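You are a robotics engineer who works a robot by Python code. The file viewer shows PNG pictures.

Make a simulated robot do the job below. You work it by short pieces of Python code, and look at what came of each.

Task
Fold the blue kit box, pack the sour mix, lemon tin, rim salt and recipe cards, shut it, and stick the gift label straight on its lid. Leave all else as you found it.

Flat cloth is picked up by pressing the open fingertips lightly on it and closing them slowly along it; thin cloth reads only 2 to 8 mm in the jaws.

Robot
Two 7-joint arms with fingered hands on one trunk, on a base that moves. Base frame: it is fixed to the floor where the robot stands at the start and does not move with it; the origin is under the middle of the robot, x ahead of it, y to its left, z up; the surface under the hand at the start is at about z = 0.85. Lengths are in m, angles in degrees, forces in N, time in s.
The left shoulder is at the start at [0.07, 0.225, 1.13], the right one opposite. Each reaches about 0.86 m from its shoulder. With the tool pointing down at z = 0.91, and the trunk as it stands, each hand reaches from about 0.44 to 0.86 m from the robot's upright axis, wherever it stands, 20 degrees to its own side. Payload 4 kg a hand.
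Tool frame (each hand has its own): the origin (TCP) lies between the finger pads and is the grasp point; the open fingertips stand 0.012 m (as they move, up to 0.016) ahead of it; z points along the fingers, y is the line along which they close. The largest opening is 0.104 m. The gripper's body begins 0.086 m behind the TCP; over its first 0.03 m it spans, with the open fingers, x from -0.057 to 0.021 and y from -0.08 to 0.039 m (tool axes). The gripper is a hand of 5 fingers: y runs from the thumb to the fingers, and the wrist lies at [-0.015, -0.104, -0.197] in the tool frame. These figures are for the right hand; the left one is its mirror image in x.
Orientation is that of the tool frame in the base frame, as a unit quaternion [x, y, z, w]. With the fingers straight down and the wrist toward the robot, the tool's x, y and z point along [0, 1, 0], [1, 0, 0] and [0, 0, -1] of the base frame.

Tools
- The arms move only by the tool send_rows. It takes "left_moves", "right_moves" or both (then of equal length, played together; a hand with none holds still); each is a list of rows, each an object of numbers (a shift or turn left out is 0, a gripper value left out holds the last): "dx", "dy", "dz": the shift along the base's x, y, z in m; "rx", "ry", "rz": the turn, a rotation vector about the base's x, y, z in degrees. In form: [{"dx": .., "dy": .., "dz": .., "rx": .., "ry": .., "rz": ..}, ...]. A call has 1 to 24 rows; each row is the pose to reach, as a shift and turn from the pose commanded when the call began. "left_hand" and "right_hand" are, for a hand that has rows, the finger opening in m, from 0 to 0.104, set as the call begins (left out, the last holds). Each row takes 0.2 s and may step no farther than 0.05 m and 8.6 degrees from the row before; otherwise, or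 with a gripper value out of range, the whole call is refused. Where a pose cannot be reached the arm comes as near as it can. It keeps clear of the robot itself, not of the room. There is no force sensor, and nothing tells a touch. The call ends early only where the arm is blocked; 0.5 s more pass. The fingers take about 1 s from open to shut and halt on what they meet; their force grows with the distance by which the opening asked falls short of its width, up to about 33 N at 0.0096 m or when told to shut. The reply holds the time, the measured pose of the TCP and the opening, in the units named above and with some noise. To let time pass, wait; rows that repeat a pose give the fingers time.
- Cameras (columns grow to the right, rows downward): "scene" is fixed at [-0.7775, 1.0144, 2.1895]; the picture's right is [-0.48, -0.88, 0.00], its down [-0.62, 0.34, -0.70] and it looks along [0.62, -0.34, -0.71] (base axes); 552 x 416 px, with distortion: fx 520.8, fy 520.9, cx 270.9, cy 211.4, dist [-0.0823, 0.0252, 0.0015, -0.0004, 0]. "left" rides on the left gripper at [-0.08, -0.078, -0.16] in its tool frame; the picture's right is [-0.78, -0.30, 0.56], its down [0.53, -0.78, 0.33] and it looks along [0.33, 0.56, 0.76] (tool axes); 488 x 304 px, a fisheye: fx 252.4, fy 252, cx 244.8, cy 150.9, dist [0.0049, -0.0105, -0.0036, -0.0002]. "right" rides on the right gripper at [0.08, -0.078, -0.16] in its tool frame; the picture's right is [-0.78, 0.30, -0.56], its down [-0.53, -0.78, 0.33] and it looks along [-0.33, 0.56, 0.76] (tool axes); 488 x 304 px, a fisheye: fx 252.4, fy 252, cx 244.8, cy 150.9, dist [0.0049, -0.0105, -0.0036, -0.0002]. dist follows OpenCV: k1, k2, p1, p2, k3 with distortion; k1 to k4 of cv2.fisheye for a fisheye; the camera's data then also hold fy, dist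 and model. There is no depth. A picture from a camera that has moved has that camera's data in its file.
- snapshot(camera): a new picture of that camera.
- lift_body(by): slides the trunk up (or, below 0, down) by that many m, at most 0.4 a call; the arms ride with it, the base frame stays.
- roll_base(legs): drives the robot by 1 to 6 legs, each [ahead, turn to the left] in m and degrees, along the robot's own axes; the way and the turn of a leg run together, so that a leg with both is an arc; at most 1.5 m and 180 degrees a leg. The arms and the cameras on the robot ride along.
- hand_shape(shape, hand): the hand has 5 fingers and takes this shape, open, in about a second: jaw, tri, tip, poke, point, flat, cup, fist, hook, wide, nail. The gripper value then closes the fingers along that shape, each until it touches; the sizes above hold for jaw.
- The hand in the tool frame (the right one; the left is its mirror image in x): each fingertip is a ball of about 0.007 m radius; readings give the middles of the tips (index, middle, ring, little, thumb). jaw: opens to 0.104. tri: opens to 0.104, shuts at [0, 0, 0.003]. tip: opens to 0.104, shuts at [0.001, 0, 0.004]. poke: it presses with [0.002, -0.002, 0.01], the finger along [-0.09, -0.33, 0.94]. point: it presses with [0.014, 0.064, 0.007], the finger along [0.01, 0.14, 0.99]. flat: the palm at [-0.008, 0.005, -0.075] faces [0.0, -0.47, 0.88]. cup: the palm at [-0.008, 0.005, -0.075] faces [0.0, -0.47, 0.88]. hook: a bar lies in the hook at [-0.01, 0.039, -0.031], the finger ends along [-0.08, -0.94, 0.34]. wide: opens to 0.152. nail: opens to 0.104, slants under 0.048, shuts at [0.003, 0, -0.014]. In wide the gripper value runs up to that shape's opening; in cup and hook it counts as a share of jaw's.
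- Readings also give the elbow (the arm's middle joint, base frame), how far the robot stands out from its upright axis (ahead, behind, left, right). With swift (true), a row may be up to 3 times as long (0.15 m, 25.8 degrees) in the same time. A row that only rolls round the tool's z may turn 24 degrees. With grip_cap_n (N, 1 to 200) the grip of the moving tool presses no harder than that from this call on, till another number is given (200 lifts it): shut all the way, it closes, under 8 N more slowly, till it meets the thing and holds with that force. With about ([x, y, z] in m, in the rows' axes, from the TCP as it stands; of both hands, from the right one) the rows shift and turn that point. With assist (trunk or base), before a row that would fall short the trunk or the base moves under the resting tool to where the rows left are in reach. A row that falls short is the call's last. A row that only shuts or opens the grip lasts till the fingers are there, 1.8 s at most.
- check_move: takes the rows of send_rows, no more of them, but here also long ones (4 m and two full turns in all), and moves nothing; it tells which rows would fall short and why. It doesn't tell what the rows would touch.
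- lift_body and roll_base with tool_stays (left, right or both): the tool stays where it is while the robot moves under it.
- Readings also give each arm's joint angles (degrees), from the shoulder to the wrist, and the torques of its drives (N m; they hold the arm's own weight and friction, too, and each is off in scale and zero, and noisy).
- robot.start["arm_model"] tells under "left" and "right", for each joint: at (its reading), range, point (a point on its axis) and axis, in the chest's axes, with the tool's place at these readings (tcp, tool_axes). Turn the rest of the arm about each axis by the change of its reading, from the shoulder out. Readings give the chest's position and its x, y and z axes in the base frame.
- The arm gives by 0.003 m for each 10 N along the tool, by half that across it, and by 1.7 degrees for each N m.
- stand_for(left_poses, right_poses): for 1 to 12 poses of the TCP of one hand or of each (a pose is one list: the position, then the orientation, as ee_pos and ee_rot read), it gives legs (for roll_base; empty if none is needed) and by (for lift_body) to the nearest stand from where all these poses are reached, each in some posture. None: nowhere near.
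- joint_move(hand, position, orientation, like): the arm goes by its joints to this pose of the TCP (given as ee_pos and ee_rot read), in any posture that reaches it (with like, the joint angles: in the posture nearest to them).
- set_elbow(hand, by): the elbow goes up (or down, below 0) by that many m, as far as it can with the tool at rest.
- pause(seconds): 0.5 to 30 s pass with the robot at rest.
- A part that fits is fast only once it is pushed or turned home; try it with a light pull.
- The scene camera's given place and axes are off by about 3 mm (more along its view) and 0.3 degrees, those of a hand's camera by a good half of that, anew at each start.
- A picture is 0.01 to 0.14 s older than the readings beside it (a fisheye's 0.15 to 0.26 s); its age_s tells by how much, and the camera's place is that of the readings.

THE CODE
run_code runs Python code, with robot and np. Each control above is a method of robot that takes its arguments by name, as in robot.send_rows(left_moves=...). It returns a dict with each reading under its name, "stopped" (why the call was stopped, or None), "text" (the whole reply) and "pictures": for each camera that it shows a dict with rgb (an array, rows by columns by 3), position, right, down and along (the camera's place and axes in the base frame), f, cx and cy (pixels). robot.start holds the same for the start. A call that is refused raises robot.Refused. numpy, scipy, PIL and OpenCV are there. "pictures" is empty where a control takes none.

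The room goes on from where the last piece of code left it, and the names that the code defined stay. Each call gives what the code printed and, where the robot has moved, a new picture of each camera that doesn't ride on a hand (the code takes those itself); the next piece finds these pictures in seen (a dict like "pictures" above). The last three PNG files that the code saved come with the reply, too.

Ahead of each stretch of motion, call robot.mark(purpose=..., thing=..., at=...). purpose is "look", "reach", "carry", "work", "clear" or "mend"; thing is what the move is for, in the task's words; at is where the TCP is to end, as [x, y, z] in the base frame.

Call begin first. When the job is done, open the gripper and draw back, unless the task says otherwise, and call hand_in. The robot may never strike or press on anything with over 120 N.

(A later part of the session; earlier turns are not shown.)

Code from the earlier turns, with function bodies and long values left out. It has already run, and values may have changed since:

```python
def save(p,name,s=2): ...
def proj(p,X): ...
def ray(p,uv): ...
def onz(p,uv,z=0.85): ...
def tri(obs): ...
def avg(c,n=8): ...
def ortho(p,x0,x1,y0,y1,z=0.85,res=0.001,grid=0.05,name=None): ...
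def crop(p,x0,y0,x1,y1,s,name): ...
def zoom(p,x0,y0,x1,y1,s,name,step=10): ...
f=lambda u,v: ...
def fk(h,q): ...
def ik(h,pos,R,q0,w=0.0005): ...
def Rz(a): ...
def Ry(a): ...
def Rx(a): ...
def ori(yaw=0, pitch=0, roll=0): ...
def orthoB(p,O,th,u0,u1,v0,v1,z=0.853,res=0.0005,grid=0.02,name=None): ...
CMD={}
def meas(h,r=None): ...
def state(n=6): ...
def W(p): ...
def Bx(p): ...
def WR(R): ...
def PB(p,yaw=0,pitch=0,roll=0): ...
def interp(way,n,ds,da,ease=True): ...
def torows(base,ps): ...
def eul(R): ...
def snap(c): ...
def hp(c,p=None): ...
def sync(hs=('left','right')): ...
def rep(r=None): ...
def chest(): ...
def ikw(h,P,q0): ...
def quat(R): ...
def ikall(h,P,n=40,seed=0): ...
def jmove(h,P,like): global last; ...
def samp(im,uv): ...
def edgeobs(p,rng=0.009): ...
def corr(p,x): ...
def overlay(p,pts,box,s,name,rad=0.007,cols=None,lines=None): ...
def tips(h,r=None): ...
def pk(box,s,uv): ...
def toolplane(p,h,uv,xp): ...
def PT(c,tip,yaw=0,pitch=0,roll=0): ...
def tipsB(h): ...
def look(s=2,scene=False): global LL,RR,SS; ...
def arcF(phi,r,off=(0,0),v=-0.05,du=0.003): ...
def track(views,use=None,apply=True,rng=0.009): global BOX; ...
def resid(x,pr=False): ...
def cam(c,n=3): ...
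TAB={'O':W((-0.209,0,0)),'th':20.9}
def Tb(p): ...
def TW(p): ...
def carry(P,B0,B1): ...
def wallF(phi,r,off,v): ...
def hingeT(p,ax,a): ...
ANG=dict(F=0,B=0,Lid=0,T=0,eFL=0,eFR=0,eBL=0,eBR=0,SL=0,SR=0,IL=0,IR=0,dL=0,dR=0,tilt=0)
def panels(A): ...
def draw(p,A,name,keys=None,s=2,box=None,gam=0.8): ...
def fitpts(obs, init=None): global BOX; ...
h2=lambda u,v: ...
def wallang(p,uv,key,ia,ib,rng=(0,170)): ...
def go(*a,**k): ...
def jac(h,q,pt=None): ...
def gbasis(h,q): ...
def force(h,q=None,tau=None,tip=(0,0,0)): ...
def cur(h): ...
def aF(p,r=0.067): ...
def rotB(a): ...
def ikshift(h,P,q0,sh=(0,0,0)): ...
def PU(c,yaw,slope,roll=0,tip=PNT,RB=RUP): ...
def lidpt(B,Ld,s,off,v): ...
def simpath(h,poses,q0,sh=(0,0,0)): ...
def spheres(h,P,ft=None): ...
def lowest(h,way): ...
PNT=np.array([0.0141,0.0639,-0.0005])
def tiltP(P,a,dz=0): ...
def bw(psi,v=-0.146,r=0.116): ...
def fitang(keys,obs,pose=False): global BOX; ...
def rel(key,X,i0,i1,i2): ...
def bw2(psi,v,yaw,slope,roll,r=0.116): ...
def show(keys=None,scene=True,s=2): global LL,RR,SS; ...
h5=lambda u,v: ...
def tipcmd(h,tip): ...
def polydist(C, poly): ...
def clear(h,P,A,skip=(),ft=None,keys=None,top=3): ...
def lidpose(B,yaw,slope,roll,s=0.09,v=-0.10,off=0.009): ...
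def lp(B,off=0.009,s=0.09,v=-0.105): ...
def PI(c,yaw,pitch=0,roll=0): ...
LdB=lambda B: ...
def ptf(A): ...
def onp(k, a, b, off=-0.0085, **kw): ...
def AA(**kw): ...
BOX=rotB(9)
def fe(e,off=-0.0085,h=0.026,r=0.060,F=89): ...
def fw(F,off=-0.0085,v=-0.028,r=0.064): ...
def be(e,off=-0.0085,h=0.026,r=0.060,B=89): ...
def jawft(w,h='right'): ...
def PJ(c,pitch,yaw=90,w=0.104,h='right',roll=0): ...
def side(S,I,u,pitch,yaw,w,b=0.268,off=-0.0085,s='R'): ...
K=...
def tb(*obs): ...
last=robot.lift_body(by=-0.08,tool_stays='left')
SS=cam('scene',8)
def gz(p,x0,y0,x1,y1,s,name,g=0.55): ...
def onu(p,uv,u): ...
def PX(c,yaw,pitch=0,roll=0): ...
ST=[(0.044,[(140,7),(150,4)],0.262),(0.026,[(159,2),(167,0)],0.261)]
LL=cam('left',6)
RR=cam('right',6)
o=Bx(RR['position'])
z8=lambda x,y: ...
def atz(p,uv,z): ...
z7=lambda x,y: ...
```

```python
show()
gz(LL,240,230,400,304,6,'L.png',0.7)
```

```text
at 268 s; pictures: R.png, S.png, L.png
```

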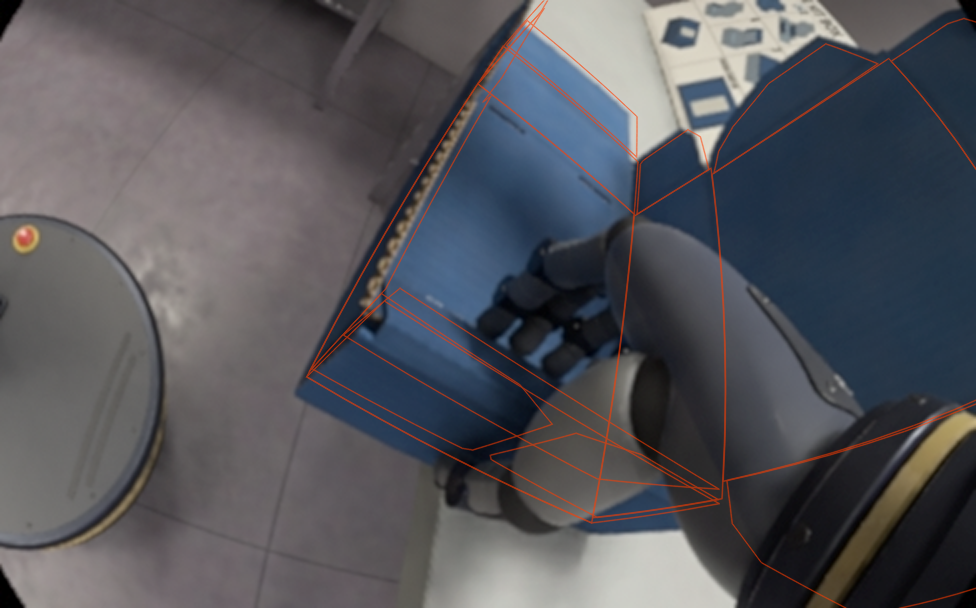

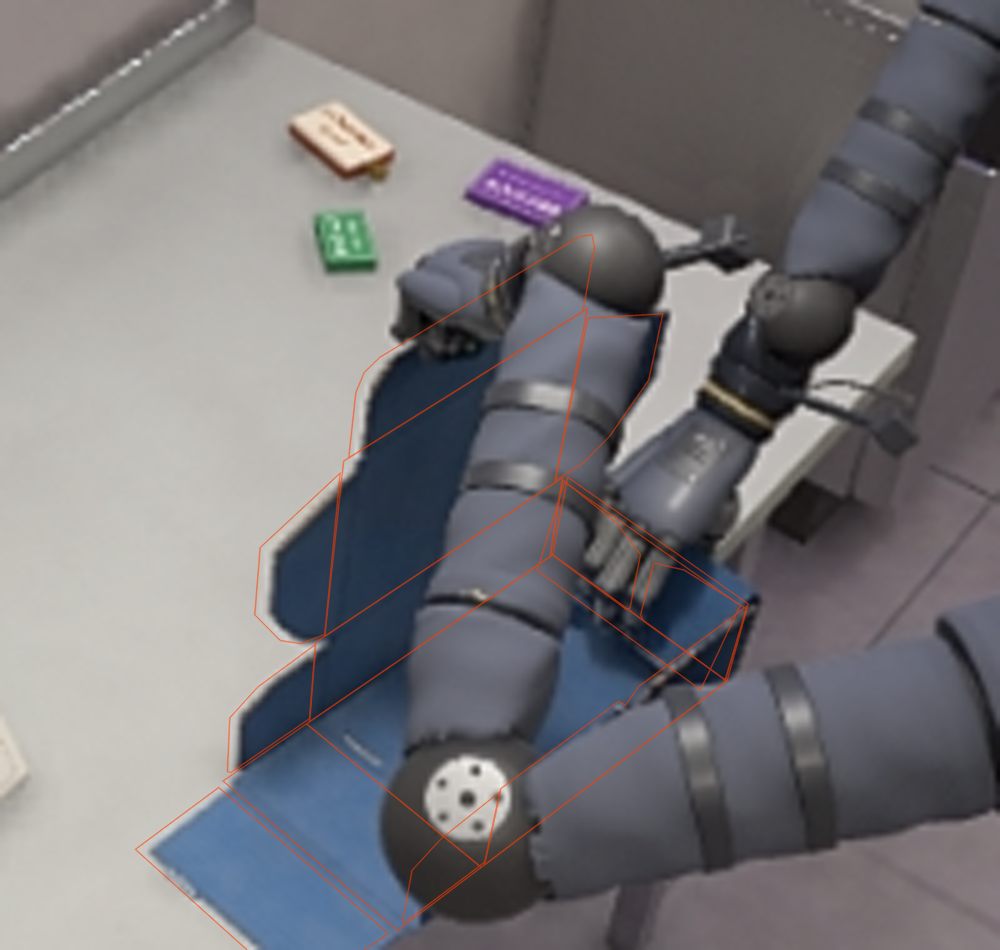

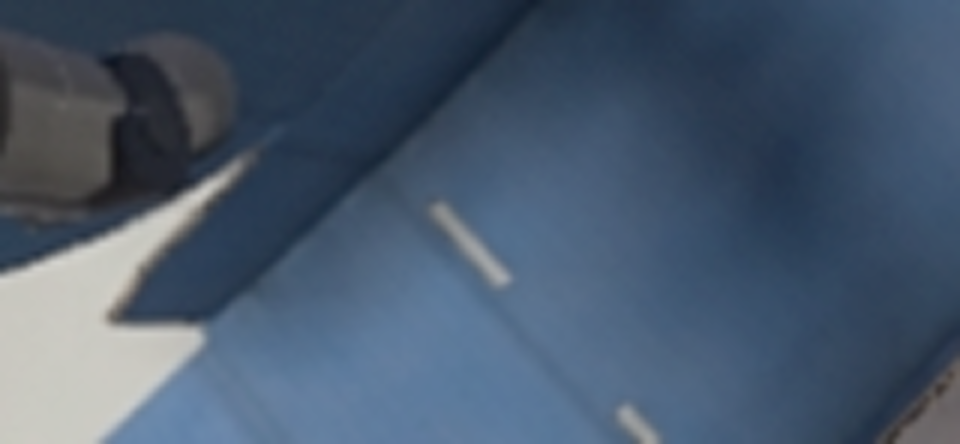

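```python
z6=lambda x,y:(240+(x+.5)/6-.5,230+(y+.5)/6-.5)
fitpts([(LL,z6(435,205),(0.058,0.119)),(LL,z6(505,283),(0.025,0.119)),(LL,z6(622,408),(-0.025,0.119)),(RR,z8(66,694),(-0.0812,-0.1262)),(RR,z8(66,694),(-0.0812,-0.1262)),(SS,h5(150,852),(0.076,0.283))])
ANG.update(SR=87,IR=138,B=88.5,Lid=1.5)
b1=PX((0.094,0.036,0.325),-20,6,0);b2=PX((0.03,0.036,0.322),-32,6,2);b3=PB((0.0,0.05,0.17),-72,2,6);b4=PB((0.012,0.05,0.04),-80,1,6);b5=PB((0.014,0.05,-0.002),-80,1,6)
Cr,rr=spheres('right',hp('right'))
for P in interp([CMD['left'],b1,b2,b3,b4],14,0.045,8,False):
    C,r=spheres('left',P);D=np.linalg.norm(C[:,None]-Cr[None],axis=2)-r[:,None]-rr[None]
    print(clear('left',P,ANG,top=2),round(D.min()*1000))
simpath('left',[b1,b2,b3,b4,b5],last['left_joint angles'])
```

```text
fit [0.0259 0.0953 0.    ] 12.997326956807523 [-1.8  0.1 -1.5 -0.   1.   0.9  0.6  0.5  0.6  0.5  1.1 -2.1]
[(8, 'index', 'T'), (49, 'iPIP', 'T')] 218
[(14, 'index', 'T'), (48, 'iPIP', 'T')] 214
[(42, 'index', 'T'), (61, 'iPIP', 'T')] 206
[(46, 'index', 'T'), (52, 'lPIP', 'T')] 188
[(36, 'lPIP', 'T'), (46, 'iPIP', 'T')] 168
[(28, 'lPIP', 'T'), (44, 'lMCP', 'T')] 150
[(26, 'lPIP', 'T'), (33, 'lMCP', 'T')] 133
[(25, 'lPIP', 'T'), (31, 'lMCP', 'T')] 118
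[(25, 'lPIP', 'T'), (26, 'lPIP', 'Lid')] 104
[(26, 'lPIP', 'Lid'), (27, 'lPIP', 'T')] 93
[(23, 'lPIP', 'Lid'), (26, 'lMCP', 'Lid')] 74
[(21, 'lPIP', 'Lid'), (23, 'lMCP', 'Lid')] 61
[(18, 'lPIP', 'Lid'), (20, 'lMCP', 'Lid')] 49
[(16, 'lPIP', 'Lid'), (18, 'lMCP', 'Lid')] 43
[ 54.  50. 324.] [ 70.  43. -52. 120.  61. -85.  38.] 0.0 0.0 elb [-198.  344.  363.]
[ -6.  58. 321.] [ 67.  52. -48. 130.  70. -81.  29.] 0.0 0.0 elb [-241.  376.  366.]
[ -0.  50. 170.] [ 50.  50. -54. 115.  81. -65. -29.] 0.0 0.0 elb [-263.  364.  303.]
[12. 50. 40.] [ 41.  43. -60.  99.  80. -57. -51.] 0.0 0.0 elb [-264.  333.  253.]
[14. 50. -2.] [ 38.  41. -61.  94.  80. -54. -56.] 0.0 0.0 elb [-268.  323.  239.]
at 268 s; pictures: none, as the robot has not moved
```

```python
def TH_(vi,zt,p,w,u=-0.021,s='R'):
    m=1 if s=='L' else -1;h='left' if s=='L' else 'right'
    return PT((u,m*(0.1337-vi),zt),jawft(w,h)[4],-m*90,p,0)
def panelang(c,s='R'):
    # fold angle at which the inner panel touches a finger ball at c, and how far along it
    m=1 if s=='L' else -1;best=None
    for I in np.arange(60,181,0.5):
        T=ptf(AA(**{'S'+s:90,'I'+s:I}))['I'+s];l=np.linalg.inv(T)@[*c,1];e=abs(l[2]-0.001+0.0085)
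        if best is None or e<best[0]: best=(e,I,abs(l[1]))
    return best[1],round(best[2],3)
SEQ=[(0.056,[(-0.001,0.058,8)]),(0.056,[(0.0025,0.057,5)]),(0.048,[(0.0025,0.054,1)]),(0.040,[(0.0025,0.050,-3)]),(0.031,[(0.0025,0.046,-5)]),(0.021,[(0.002,0.040,-5)]),(0.012,[(0.001,0.035,-4)])]
q=np.array(last['right_joint angles'])
for w,pts in SEQ:
    for vi,zt,p in pts:
        P=TH_(vi,zt,p,w);c=spheres('right',P,jawft(w))[0][-4];q,e,a=ikw('right',P,q);print(w,(c*1000).round(),panelang(c),q.round(),round(e,4))
robot.mark(purpose='reach',thing='base of the blue kit box (hold it down)',at=[float(x) for x in b5[0]])
go(left=[b1,b2,b3,b4],ds=0.048,quiet=True)
go(left=b5,ds=0.018,quiet=True)
print(force('left'),tipsB('left')[[0,4]])
robot.mark(purpose='mend',thing='right side wall of the blue kit box (unload and tighten)',at=[float(x) for x in TH_(0.0025,0.057,5,0.056)[0]])
go(right=[TH_(-0.001,0.058,8,0.056),TH_(0.0025,0.057,5,0.056)],rw=0.056,ds=0.012,quiet=True)
print(last['right_width'],force('right'),force('left'),tipsB('right')[[1,4]])
ANG.update(SR=90,IR=118)
show(scene=False);gz(RR,140,110,260,230,8,'S.png',0.5)
```

```text
0.056 [-10. -64.  66.] (np.float64(114.0), np.float64(0.267)) [  99.   29. -139.  110.   12.   -1.   69.] 0.0
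0.056 [-10. -60.  62.] (np.float64(116.5), np.float64(0.272)) [ 101.   24. -142.  110.   14.   -2.   70.] 0.0
0.048 [-10. -68.  54.] (np.float64(126.5), np.float64(0.267)) [ 103.   20. -144.  109.   36.   -3.   53.] 0.0
0.04 [-10. -76.  46.] (np.float64(138.0), np.float64(0.264)) [ 103.   18. -144.  108.   66.   -6.   25.] 0.0
0.031 [-10. -85.  41.] (np.float64(149.0), np.float64(0.261)) [ 103.   18. -144.  108.   71.   -7.   19.] 0.0
0.021 [-10. -96.  36.] (np.float64(162.0), np.float64(0.258)) [ 102.   19. -144.  108.   70.   -8.   19.] 0.0
0.012 [ -10. -106.   32.] (np.float64(174.0), np.float64(0.257)) [ 101.   21. -143.  108.   68.   -7.   19.] 0.0
[  7.3  -2.6 -32.3] [[20.6  6.2 10.4]
 [ 5.4 90.8 10.9]]
0.06 [2.3 5.2 1.9] [  7.4  -6.  -32.2] [[ -14.1  -59.6   60.7]
 [ -25.  -134.8   55. ]]
at 273 s; pictures: scene, L.png, R.png, S.png
```

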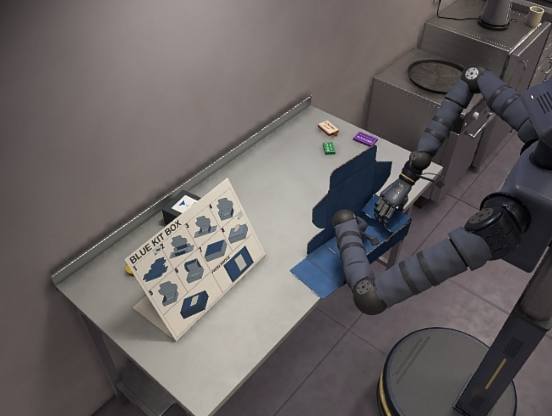

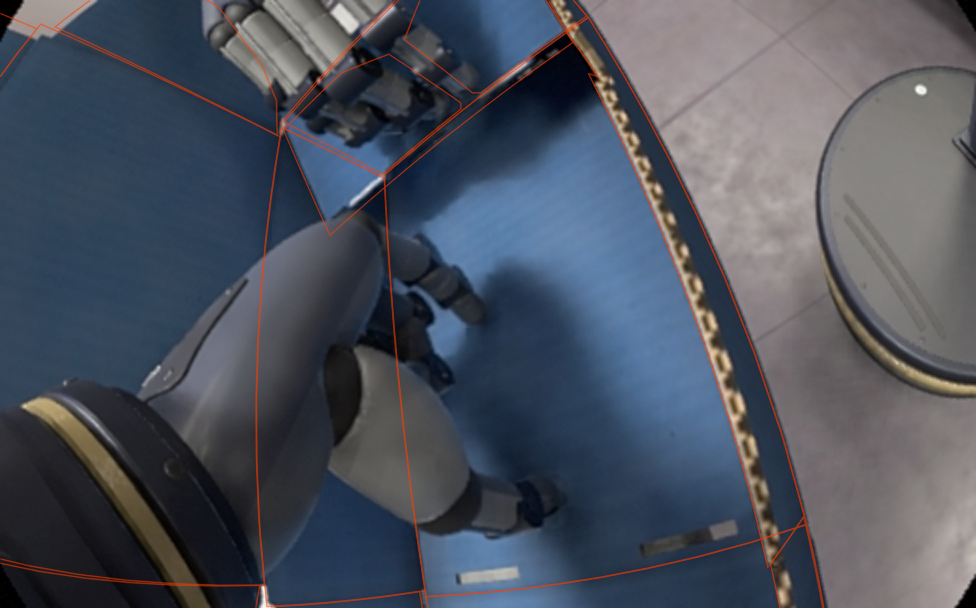

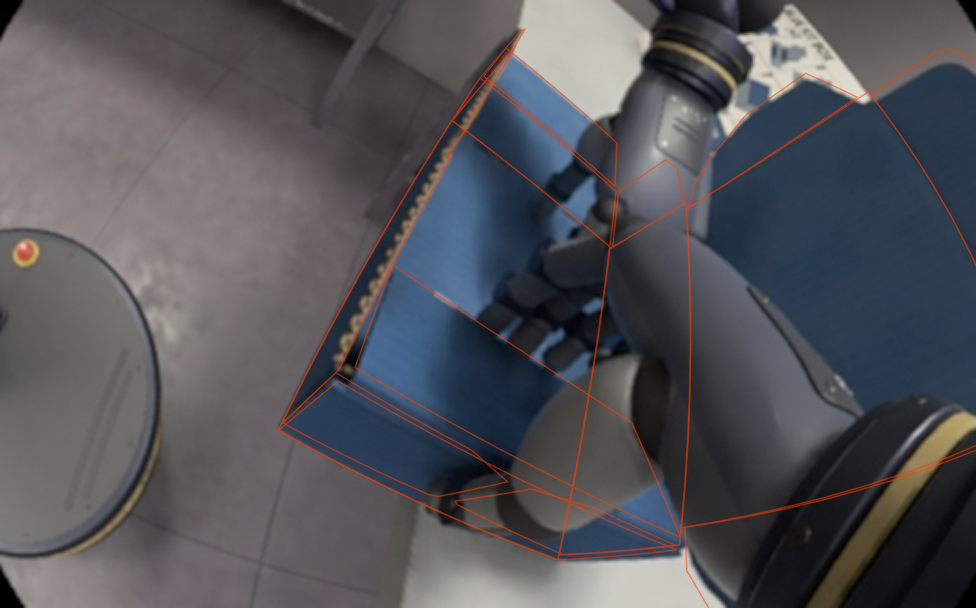

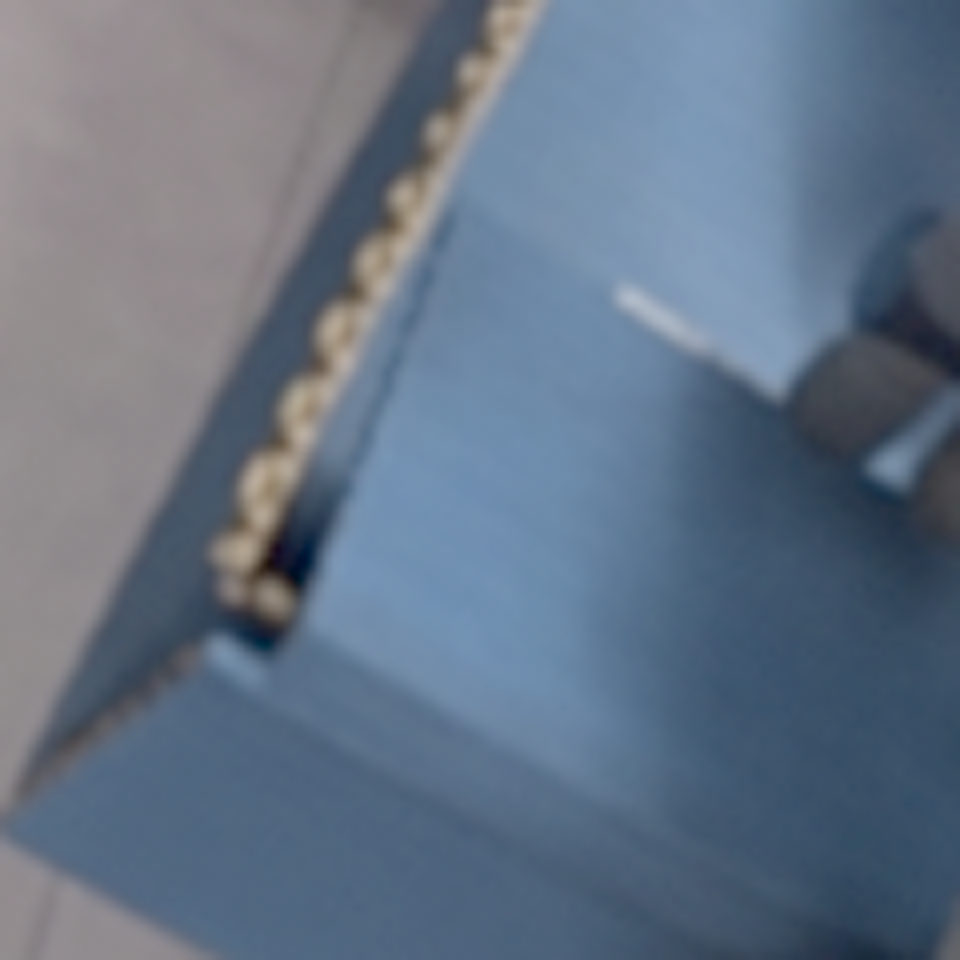

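```python
def sight(lst,x0=140,y0=110,s=8,p=None):
    p=p or RR
    for nm,xy,z in lst:
        uv=(x0+(xy[0]+.5)/s-.5,y0+(xy[1]+.5)/s-.5);print(nm,atz(p,uv,z))
sight([('foot',(2,828),0.0),('top out',(205,665),0.079),('top in',(218,637),0.079),('h2',(305,632),0.083),('ear root',(232,592),0.077),('ear',(280,603),0.077),('F top',(232,555),0.0797)])
fitang(['B','Lid'],[(LL,h2(45,35),'Lid',3),(LL,h2(263,590),'B',2),(RR,h2(808,80),'dL',4)])
```

```text
foot [ -80.5 -123.2    0. ]
top out [ -82.1 -127.8   79. ]
top in [ -82.2 -125.4   79. ]
h2 [ -77.3 -123.4   83. ]
ear root [ -82.3 -120.8   77. ]
ear [ -78.7 -119.5   77. ]
F top [ -84.  -119.5   79.7]
{'B': 79.7, 'Lid': 12.5} [] res [-3.1 -1.2 -3.4  7.   0.1  0.1]
at 273 s; pictures: none, as the robot has not moved
```

```python
go(right=TH_(0.0065,0.059,7,0.052),rw=0.052,ds=0.01,quiet=True)
print(last['right_width'],force('right'),force('left'),tipsB('right')[[1,4]],np.array(last['right_fingertips'])[[0,1,4]])
LL=cam('left',3);RR=cam('right',5);gz(RR,130,110,250,230,8,'S.png',0.5);draw(LL,ANG,'L.png')
```

```text
0.0502 [ 2.  12.3  1.8] [  7.4  -4.4 -31.4] [[ -14.5  -63.9   65.4]
 [ -24.2 -130.6   57.3]] [[ 0.0054  0.0302  0.0039]
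 [-0.0109  0.0317  0.0029]
 [-0.0015 -0.0356  0.003 ]]
at 274 s; pictures: scene, S.png, L.png
```

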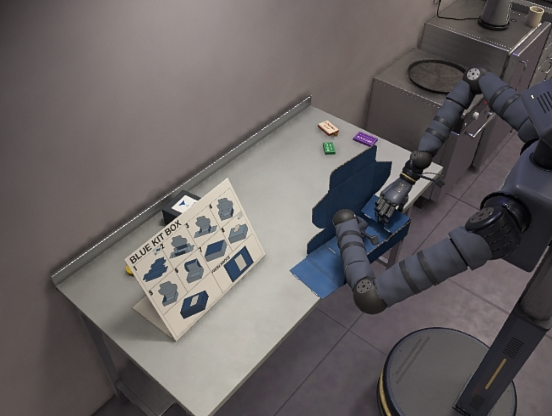

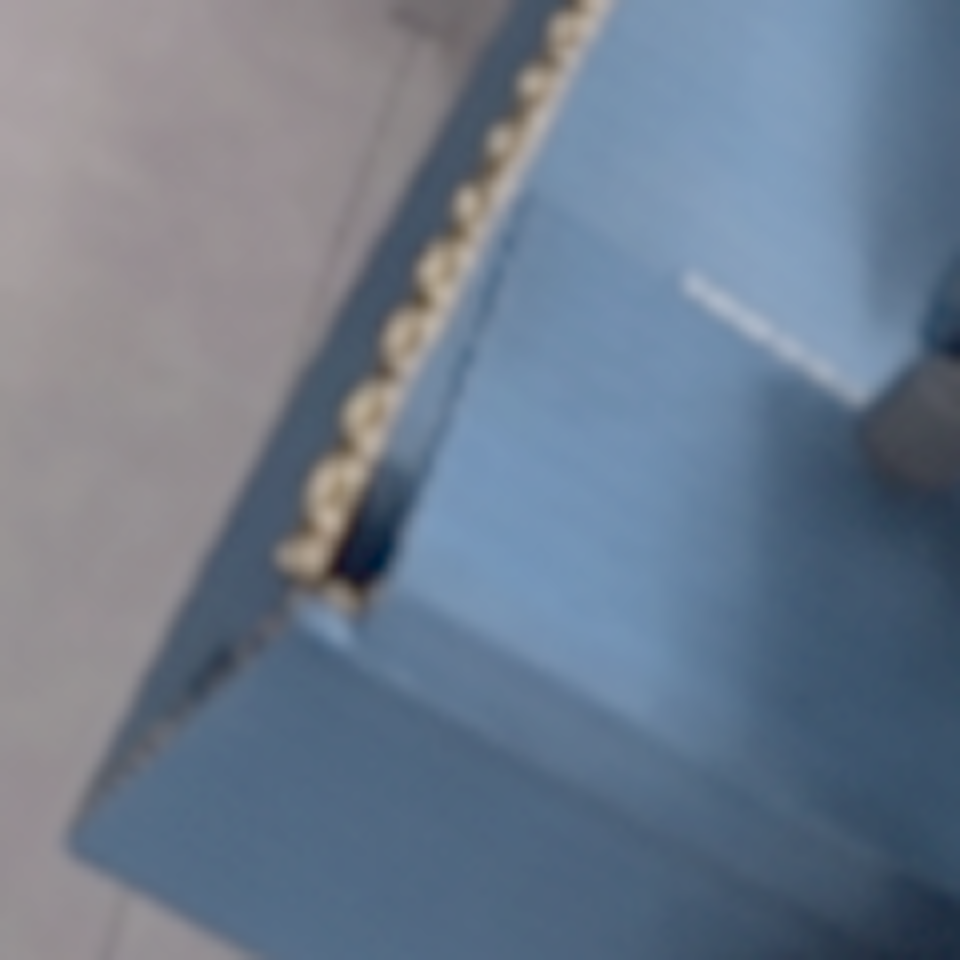

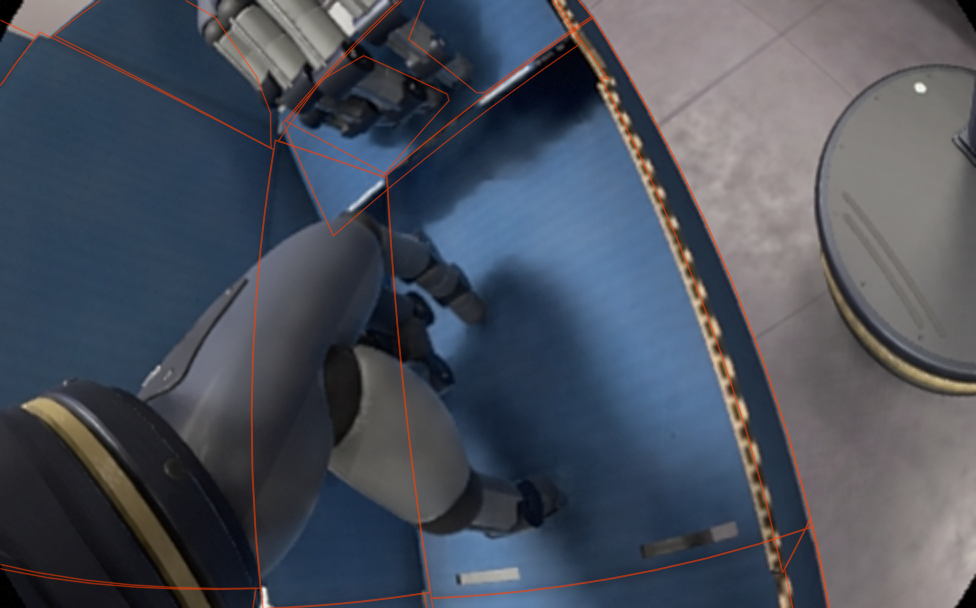

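```python
ANG.update(B=87.5,Lid=-1.5)
SEQ=[(0.045,(0.006,0.055,1)),(0.037,(0.006,0.051,-3)),(0.029,(0.0055,0.047,-5))]
robot.mark(purpose='work',thing='right inner wall of the blue kit box',at=[float(x) for x in TH_(0.0055,0.047,-5,0.029)[0]])
for w,(vi,zt,p) in SEQ:
    go(right=TH_(vi,zt,p,w),rw=w,ds=0.012,ease=False,quiet=True)
    F=force('right');t=tipsB('right');print(w,last['right_width'],F,t[[1,4]],panelang(t[1]/1000-[0,0.003,0]))
    if abs(F[2])>14 or last['right_width']>w+0.006: break
ANG.update(IR=150)
LL=cam('left',3);RR=cam('right',5);gz(RR,130,90,280,230,7,'S.png',0.5);draw(LL,ANG,'L.png')
```

```text
0.045 0.0344 [ 3.  18.5  0.1] [[ -15.1  -81.6   55.8]
 [ -26.5 -127.    54.3]] (np.float64(137.0), np.float64(0.251))
0.037 0.0391 [ 3.   4.1 -0.5] [[ -12.6  -77.3   49.6]
 [ -26.  -128.8   50.8]] (np.float64(138.5), np.float64(0.258))
0.029 0.0255 [ 2.1  7.1 -5.5] [[ -12.9  -88.3   46.1]
 [ -25.2 -127.4   50.1]] (np.float64(151.5), np.float64(0.252))
at 277 s; pictures: scene, S.png, L.png
```

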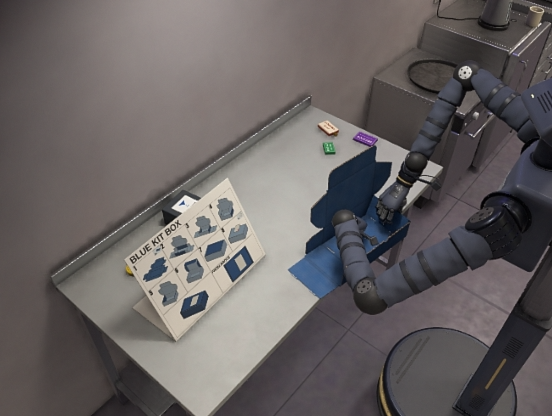

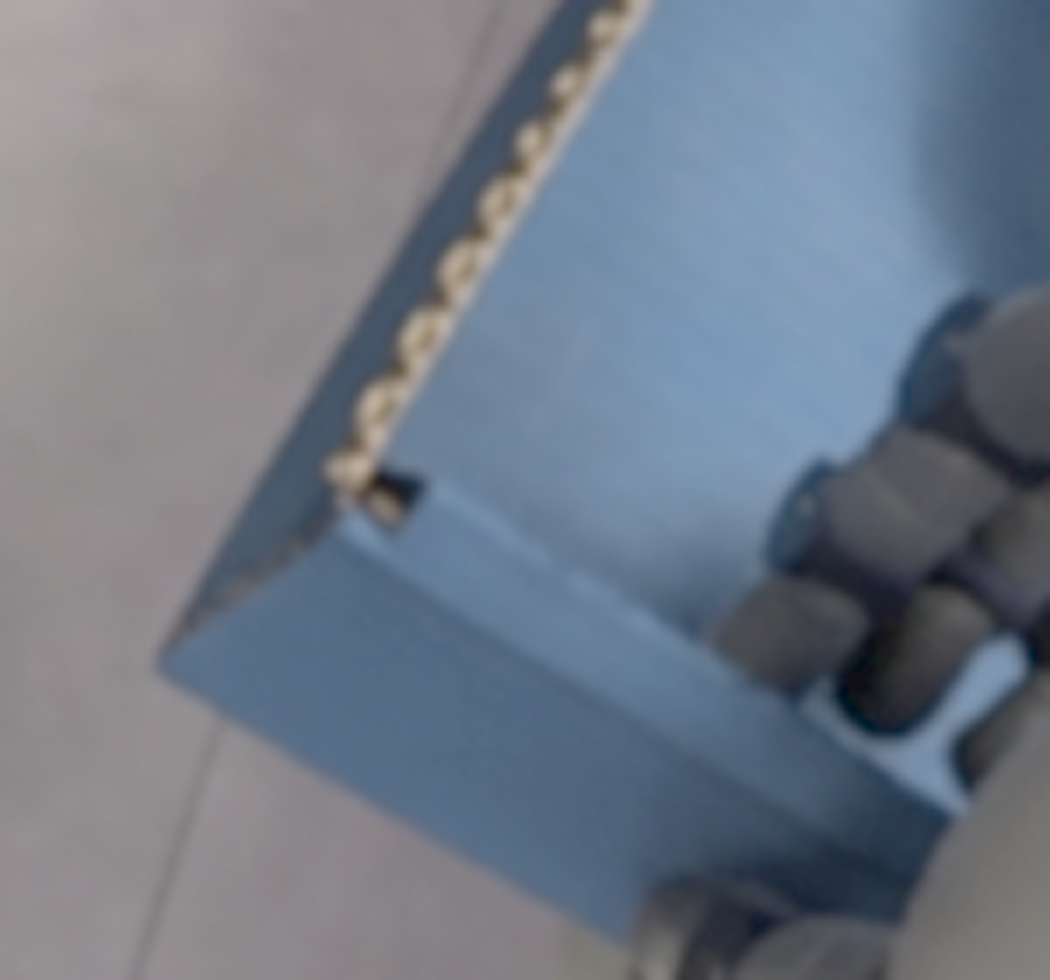

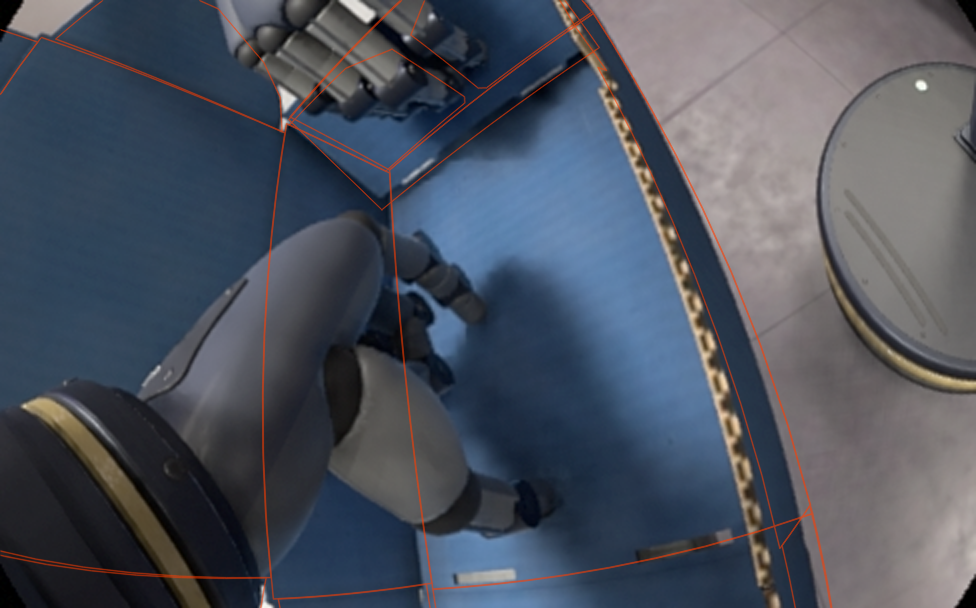

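```python
go(right=TH_(0.0065,0.042,-4,0.019),rw=0.019,ds=0.012,ease=False,quiet=True)
print(last['right_width'],force('right'),tipsB('right')[[1,4]])
Pp=PB((-0.021,-0.1155,0.038),90,0,0)
go(right=Pp,rw=0.0,ds=0.012,ease=False,hold=2,quiet=True)
print(last['right_width'],force('right'),force('left'),tipsB('right'))
ANG.update(IR=180)
LL=cam('left',3);RR=cam('right',5);gz(RR,130,90,280,230,7,'S.png',0.5);draw(LL,ANG,'L.png')
```

```text
0.0208 [ 3.8 16.7 -9.5] [[ -12.5 -103.7   43.9]
 [ -24.8 -126.5   45.2]]
0.0125 [ -1.3  10.3 -13.7] [  3.6 -10.2 -29.5] [[ -32.7 -109.    41.6]
 [ -12.4 -108.9   42.1]
 [   5.3 -108.4   44.2]
 [  21.3 -106.1   55.4]
 [ -25.4 -126.8   43.6]]
at 279 s; pictures: scene, S.png, L.png
```

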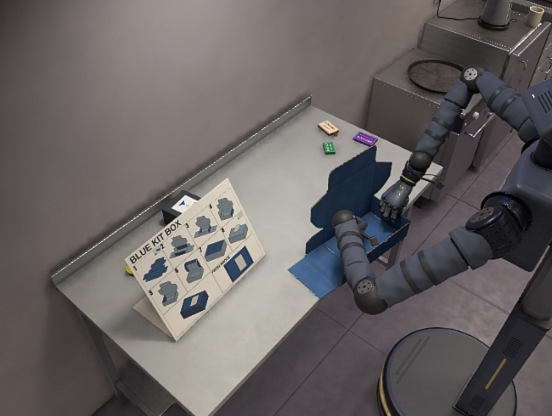

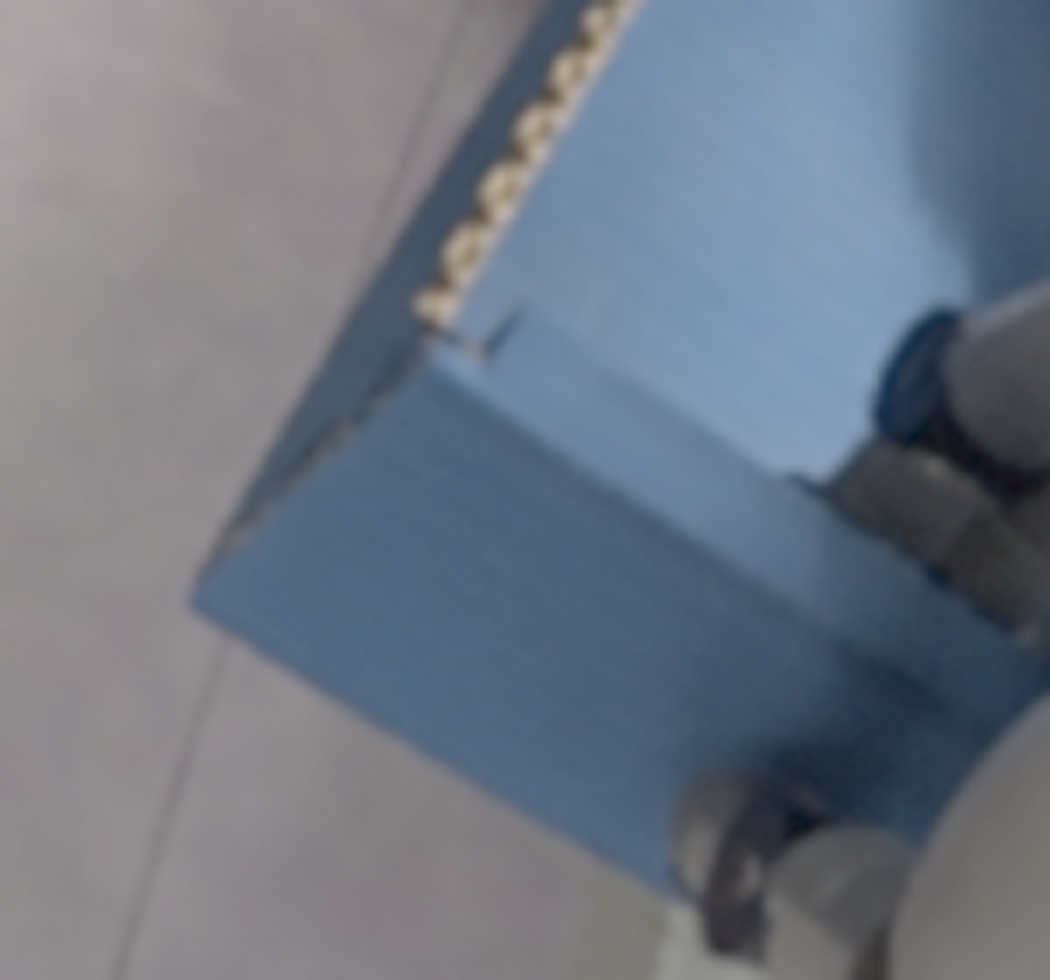

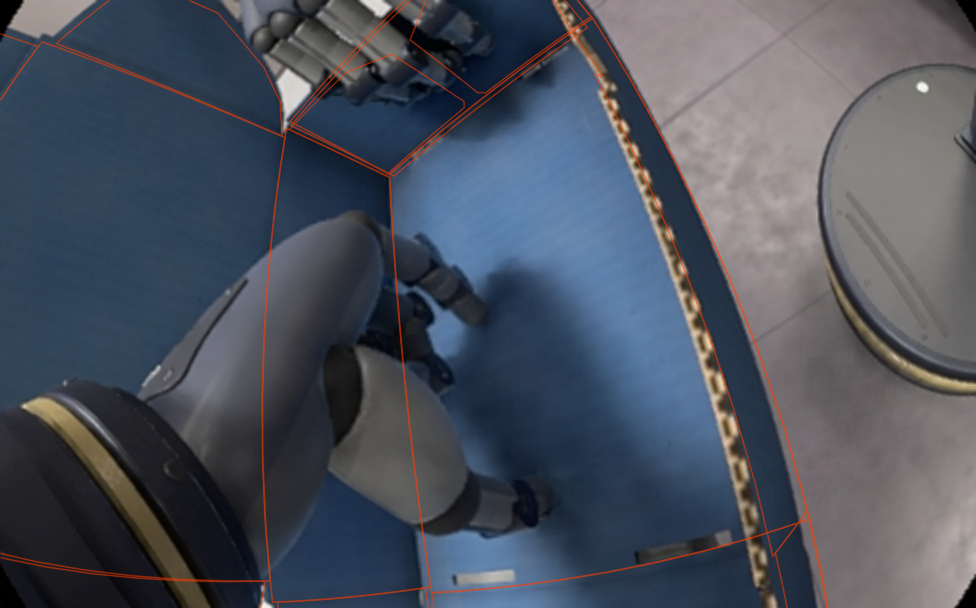

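```python
LL=cam('left',8);SS=cam('scene',8)
gz(LL,180,0,310,100,8,'L.png',0.5);gz(SS,345,180,420,250,12,'S.png',0.6)
```

```text
at 279 s; pictures: L.png, S.png
```

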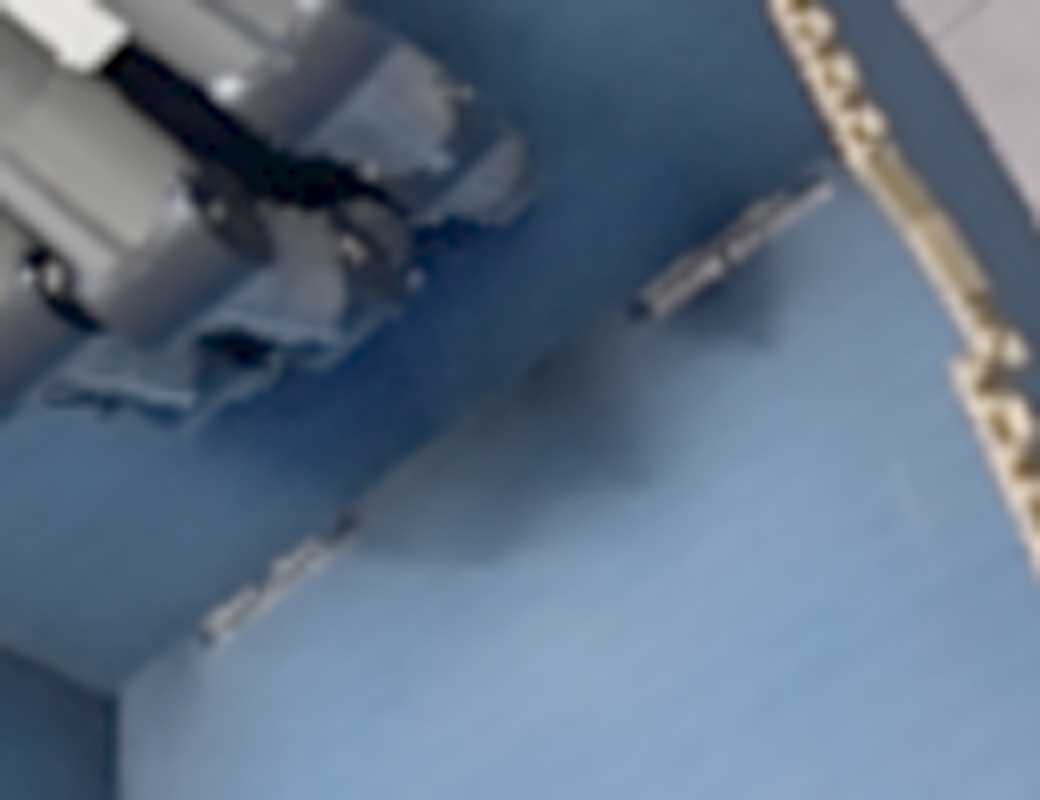

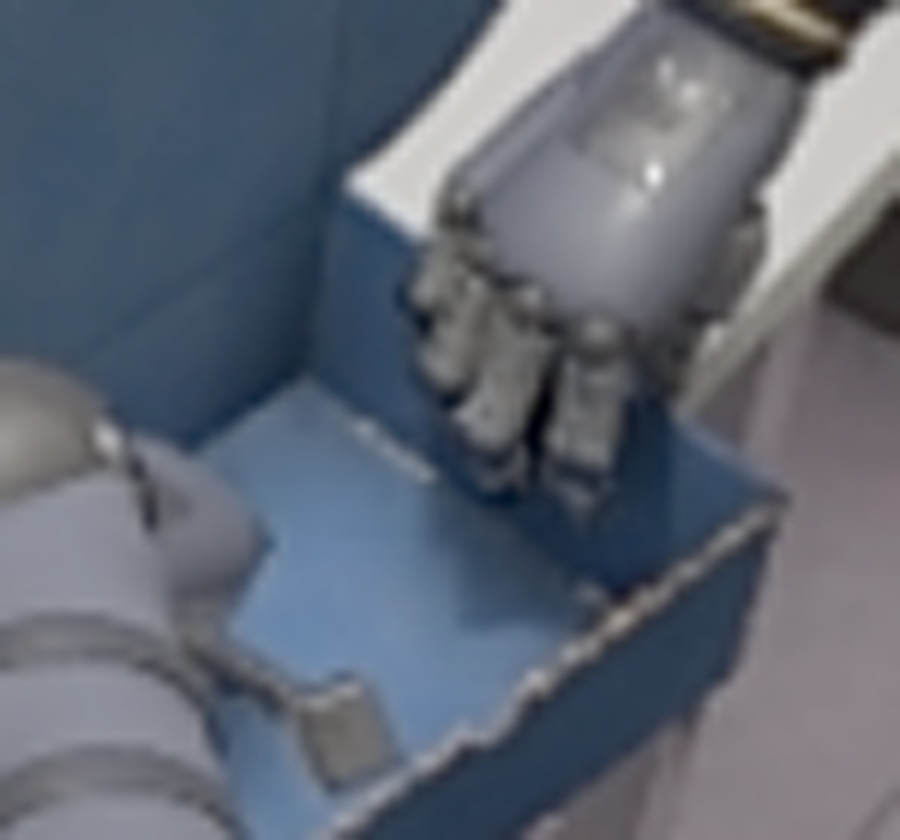

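```python
fitpts([(LL,h2(454,579),(0.058,0.119)),(LL,h2(515,576),(0.025,0.119)),(LL,h2(636,556),(-0.025,0.119)),(LL,h2(731,538),(-0.058,0.119)),(LL,(180+205/8,637/8),(0.058,-0.118)),(LL,(180+830/8,185/8),(-0.058,-0.118)),(RR,(130+196/7,90+600/7),(-0.0812,-0.1262))])
ANG.update(SR=90,IR=180,eFR=90,eBR=90,F=89,B=87.5)
Bcur=dict(BOX);Bt={'O':TW((0.034,0.0,0))*[1,1,0]+[0,0,0.85],'th':TAB['th']+9}
Pn=carry((CMD['right'][0]+[0,0,0.006],CMD['right'][1]),Bcur,Bt)
simpath('right',[Pn],last['right_joint angles'])
BOX=Bt
PNTL=PNT*[-1,1,1]
def PIL(c,yaw,pitch=0,roll=0): return PT(c,PNTL,yaw,pitch,roll)
def fel(e,off=-0.0085,h=0.026,r=0.060,F=89):
    return PIL(onp('eFL',-0.0812-h,0.1223+r,off,eFL=e,F=F),-np.interp(e,[0,60,90,132],[45,62,72,78]),np.interp(e,[0,60,132],[24,18,12]))
def bel(e,off=-0.0085,h=0.026,r=0.060,B=88):
    return PIL(onp('eBL',0.0812+h,0.1223+r,off,eBL=e,B=B),-np.interp(e,[0,30,60,90,112,134],[92,85,74,68,66,63]),np.interp(e,[0,60,134],[22,20,18]))
c,Rc=chest();print('shoulder',Bx(c+Rc@fk('left',last['left_joint angles'])[2][0]))
q0=[-30,33,-25,112,3,-6,8]
print('ears');simpath('left',[fel(0),fel(60),fel(134),bel(0),bel(60),bel(134)],q0)
print('side');simpath('left',[side(*k,s='L') for k in K[:8]],[20,44,-90,43,24,93,20])
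print('holder');simpath('right',[PB((0.014,-0.04,0.0),80,1,-6)],last['right_joint angles'])
BOX=Bcur
```

```text
fit [0.0275 0.0982 0.    ] 11.622027081687778 [-1.5  0.4 -0.9 -0.3  1.3  1.2  2.   0.3 -1.2  1.2  2.4 -0.3 -2.2 -2.5]
[  41. -215.   44.] [  84.   43. -119.   92.  128.  -40.  -78.] 0.0 0.0 elb [ -50. -527.  408.]
shoulder [-0.3674  0.2357  0.4435]
ears
[-121.  233.    0.] [-38.  51. -17. 124.  12.  -9.  15.] 0.0 0.0 elb [-435.  572.  264.]
[-50. 220.   8.] [ -6.  58. -33. 115.  74. -23. -37.] 0.0 0.0 elb [-320.  577.  259.]
[-32. 151.  14.] [ 14.  47. -42. 109.  73. -45. -41.] 0.0 0.0 elb [-253.  525.  220.]
[107. 241.   2.] [ 31.  33. -28.  58. 102. -78. -94.] 0.0 0.0 elb [-173.  452.  212.]
[ 31. 221.   6.] [  6.  41. -19.  94.  91. -54. -68.] 0.0 0.0 elb [-281.  508.  194.]
[ 18. 147.   8.] [  1.  29. -20. 105.  61. -49. -42.] 0.0 0.0 elb [-310.  454.  152.]
side
[-67. 289. -72.] [ 23.  38. -90.  33.  24.  99.  24.] 0.0 0.0 elb [-224.  475.  194.]
[-67. 287. -24.] [ 25.  51. -90.  56.  24.  89.  22.] 0.0 0.0 elb [-228.  533.  242.]
[-61. 273.  20.] [ 29.  59. -90.  71.  22.  80.  23.] 0.0 0.0 elb [-228.  562.  281.]
[-49. 241.  63.] [ 36.  63. -90.  82.  18.  71.  29.] 0.0 0.0 elb [-218.  573.  309.]
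[-32. 199.  89.] [ 42.  61. -91.  86.  14.  64.  35.] 0.0 0.0 elb [-200.  564.  312.]
[-23. 150.  95.] [ 45.  56. -91.  87.  13.  59.  37.] 0.0 0.0 elb [-179.  544.  302.]
[-21. 113.  99.] [ 52.  55. -95.  95.   9.  42.  43.] 0.0 0.0 elb [-160.  538.  317.]
[-21. 101.  77.] [  79.   50. -120.  105.    1.   18.   59.] 0.0 0.0 elb [-106.  513.  392.]
holder
[ 14. -40.   0.] [  93.   21. -144.   90.    6.    9.   67.] 0.0 0.0 elb [-128. -291.  444.]
at 279 s; pictures: none, as the robot has not moved
```

```python
Bt={'O':TW((0.034,-0.008,0))*[1,1,0]+[0,0,0.85],'th':TAB['th']+9}
e1=PB((0.008,0.05,0.085),-80,1,6);e2=PB((-0.05,0.055,0.115),-68,6,4);e3=PB((-0.19,0.075,0.10),-35,18,0)
for P in interp([CMD['left'],e1,e2,e3],8,0.045,8,False): print(clear('left',P,ANG,top=1))
robot.mark(purpose='clear',thing='base of the blue kit box',at=[float(x) for x in e3[0]])
go(left=[e1,e2,e3],ds=0.048,quiet=True)
Pu=(CMD['right'][0]+[0,0,0.0055],CMD['right'][1])
def Bmid(t): return {'O':Bcur['O']+(Bt['O']-Bcur['O'])*t,'th':Bcur['th']+(Bt['th']-Bcur['th'])*t}
way=[carry(Pu,Bcur,Bmid(t)) for t in (0.03,0.35,0.7,1)]
robot.mark(purpose='carry',thing='blue kit box (left flap over the table edge)',at=[float(x) for x in way[-1][0]])
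go(right=way,ds=0.022,da=5,quiet=True)
BOX=dict(Bt);rep();print(force('right'))
show()
```

```text
[(20, 'lPIP', 'Lid')]
[(27, 'lPIP', 'Lid')]
[(38, 'thumb', 'F')]
[(17, 'thumb', 'F')]
[(26, 'index', 'F')]
[(28, 'index', 'F')]
[(46, 'index', 'F')]
[(71, 'index', 'F')]
left box [-138.9  232.6   97.9] ypr [-56.   17.2   0.4] err [ 7.8 -4.  -2.1] 2.9deg w 0.0705 nail q [-21  83 -32 144  -6 -20  54] elb [-306.  634.  392.]
right box [ -20.8 -116.1   43.2] ypr [91.4  0.4  0.3] err [-1.4  3.  -0.3] 0.5deg w 0.0091 jaw q [ 52  47 -73  93  99 -62 -67] elb [-259. -387.  301.]
[-0.7 -2.7 -2.2]
at 286 s; pictures: scene, L.png, R.png, S.png
```

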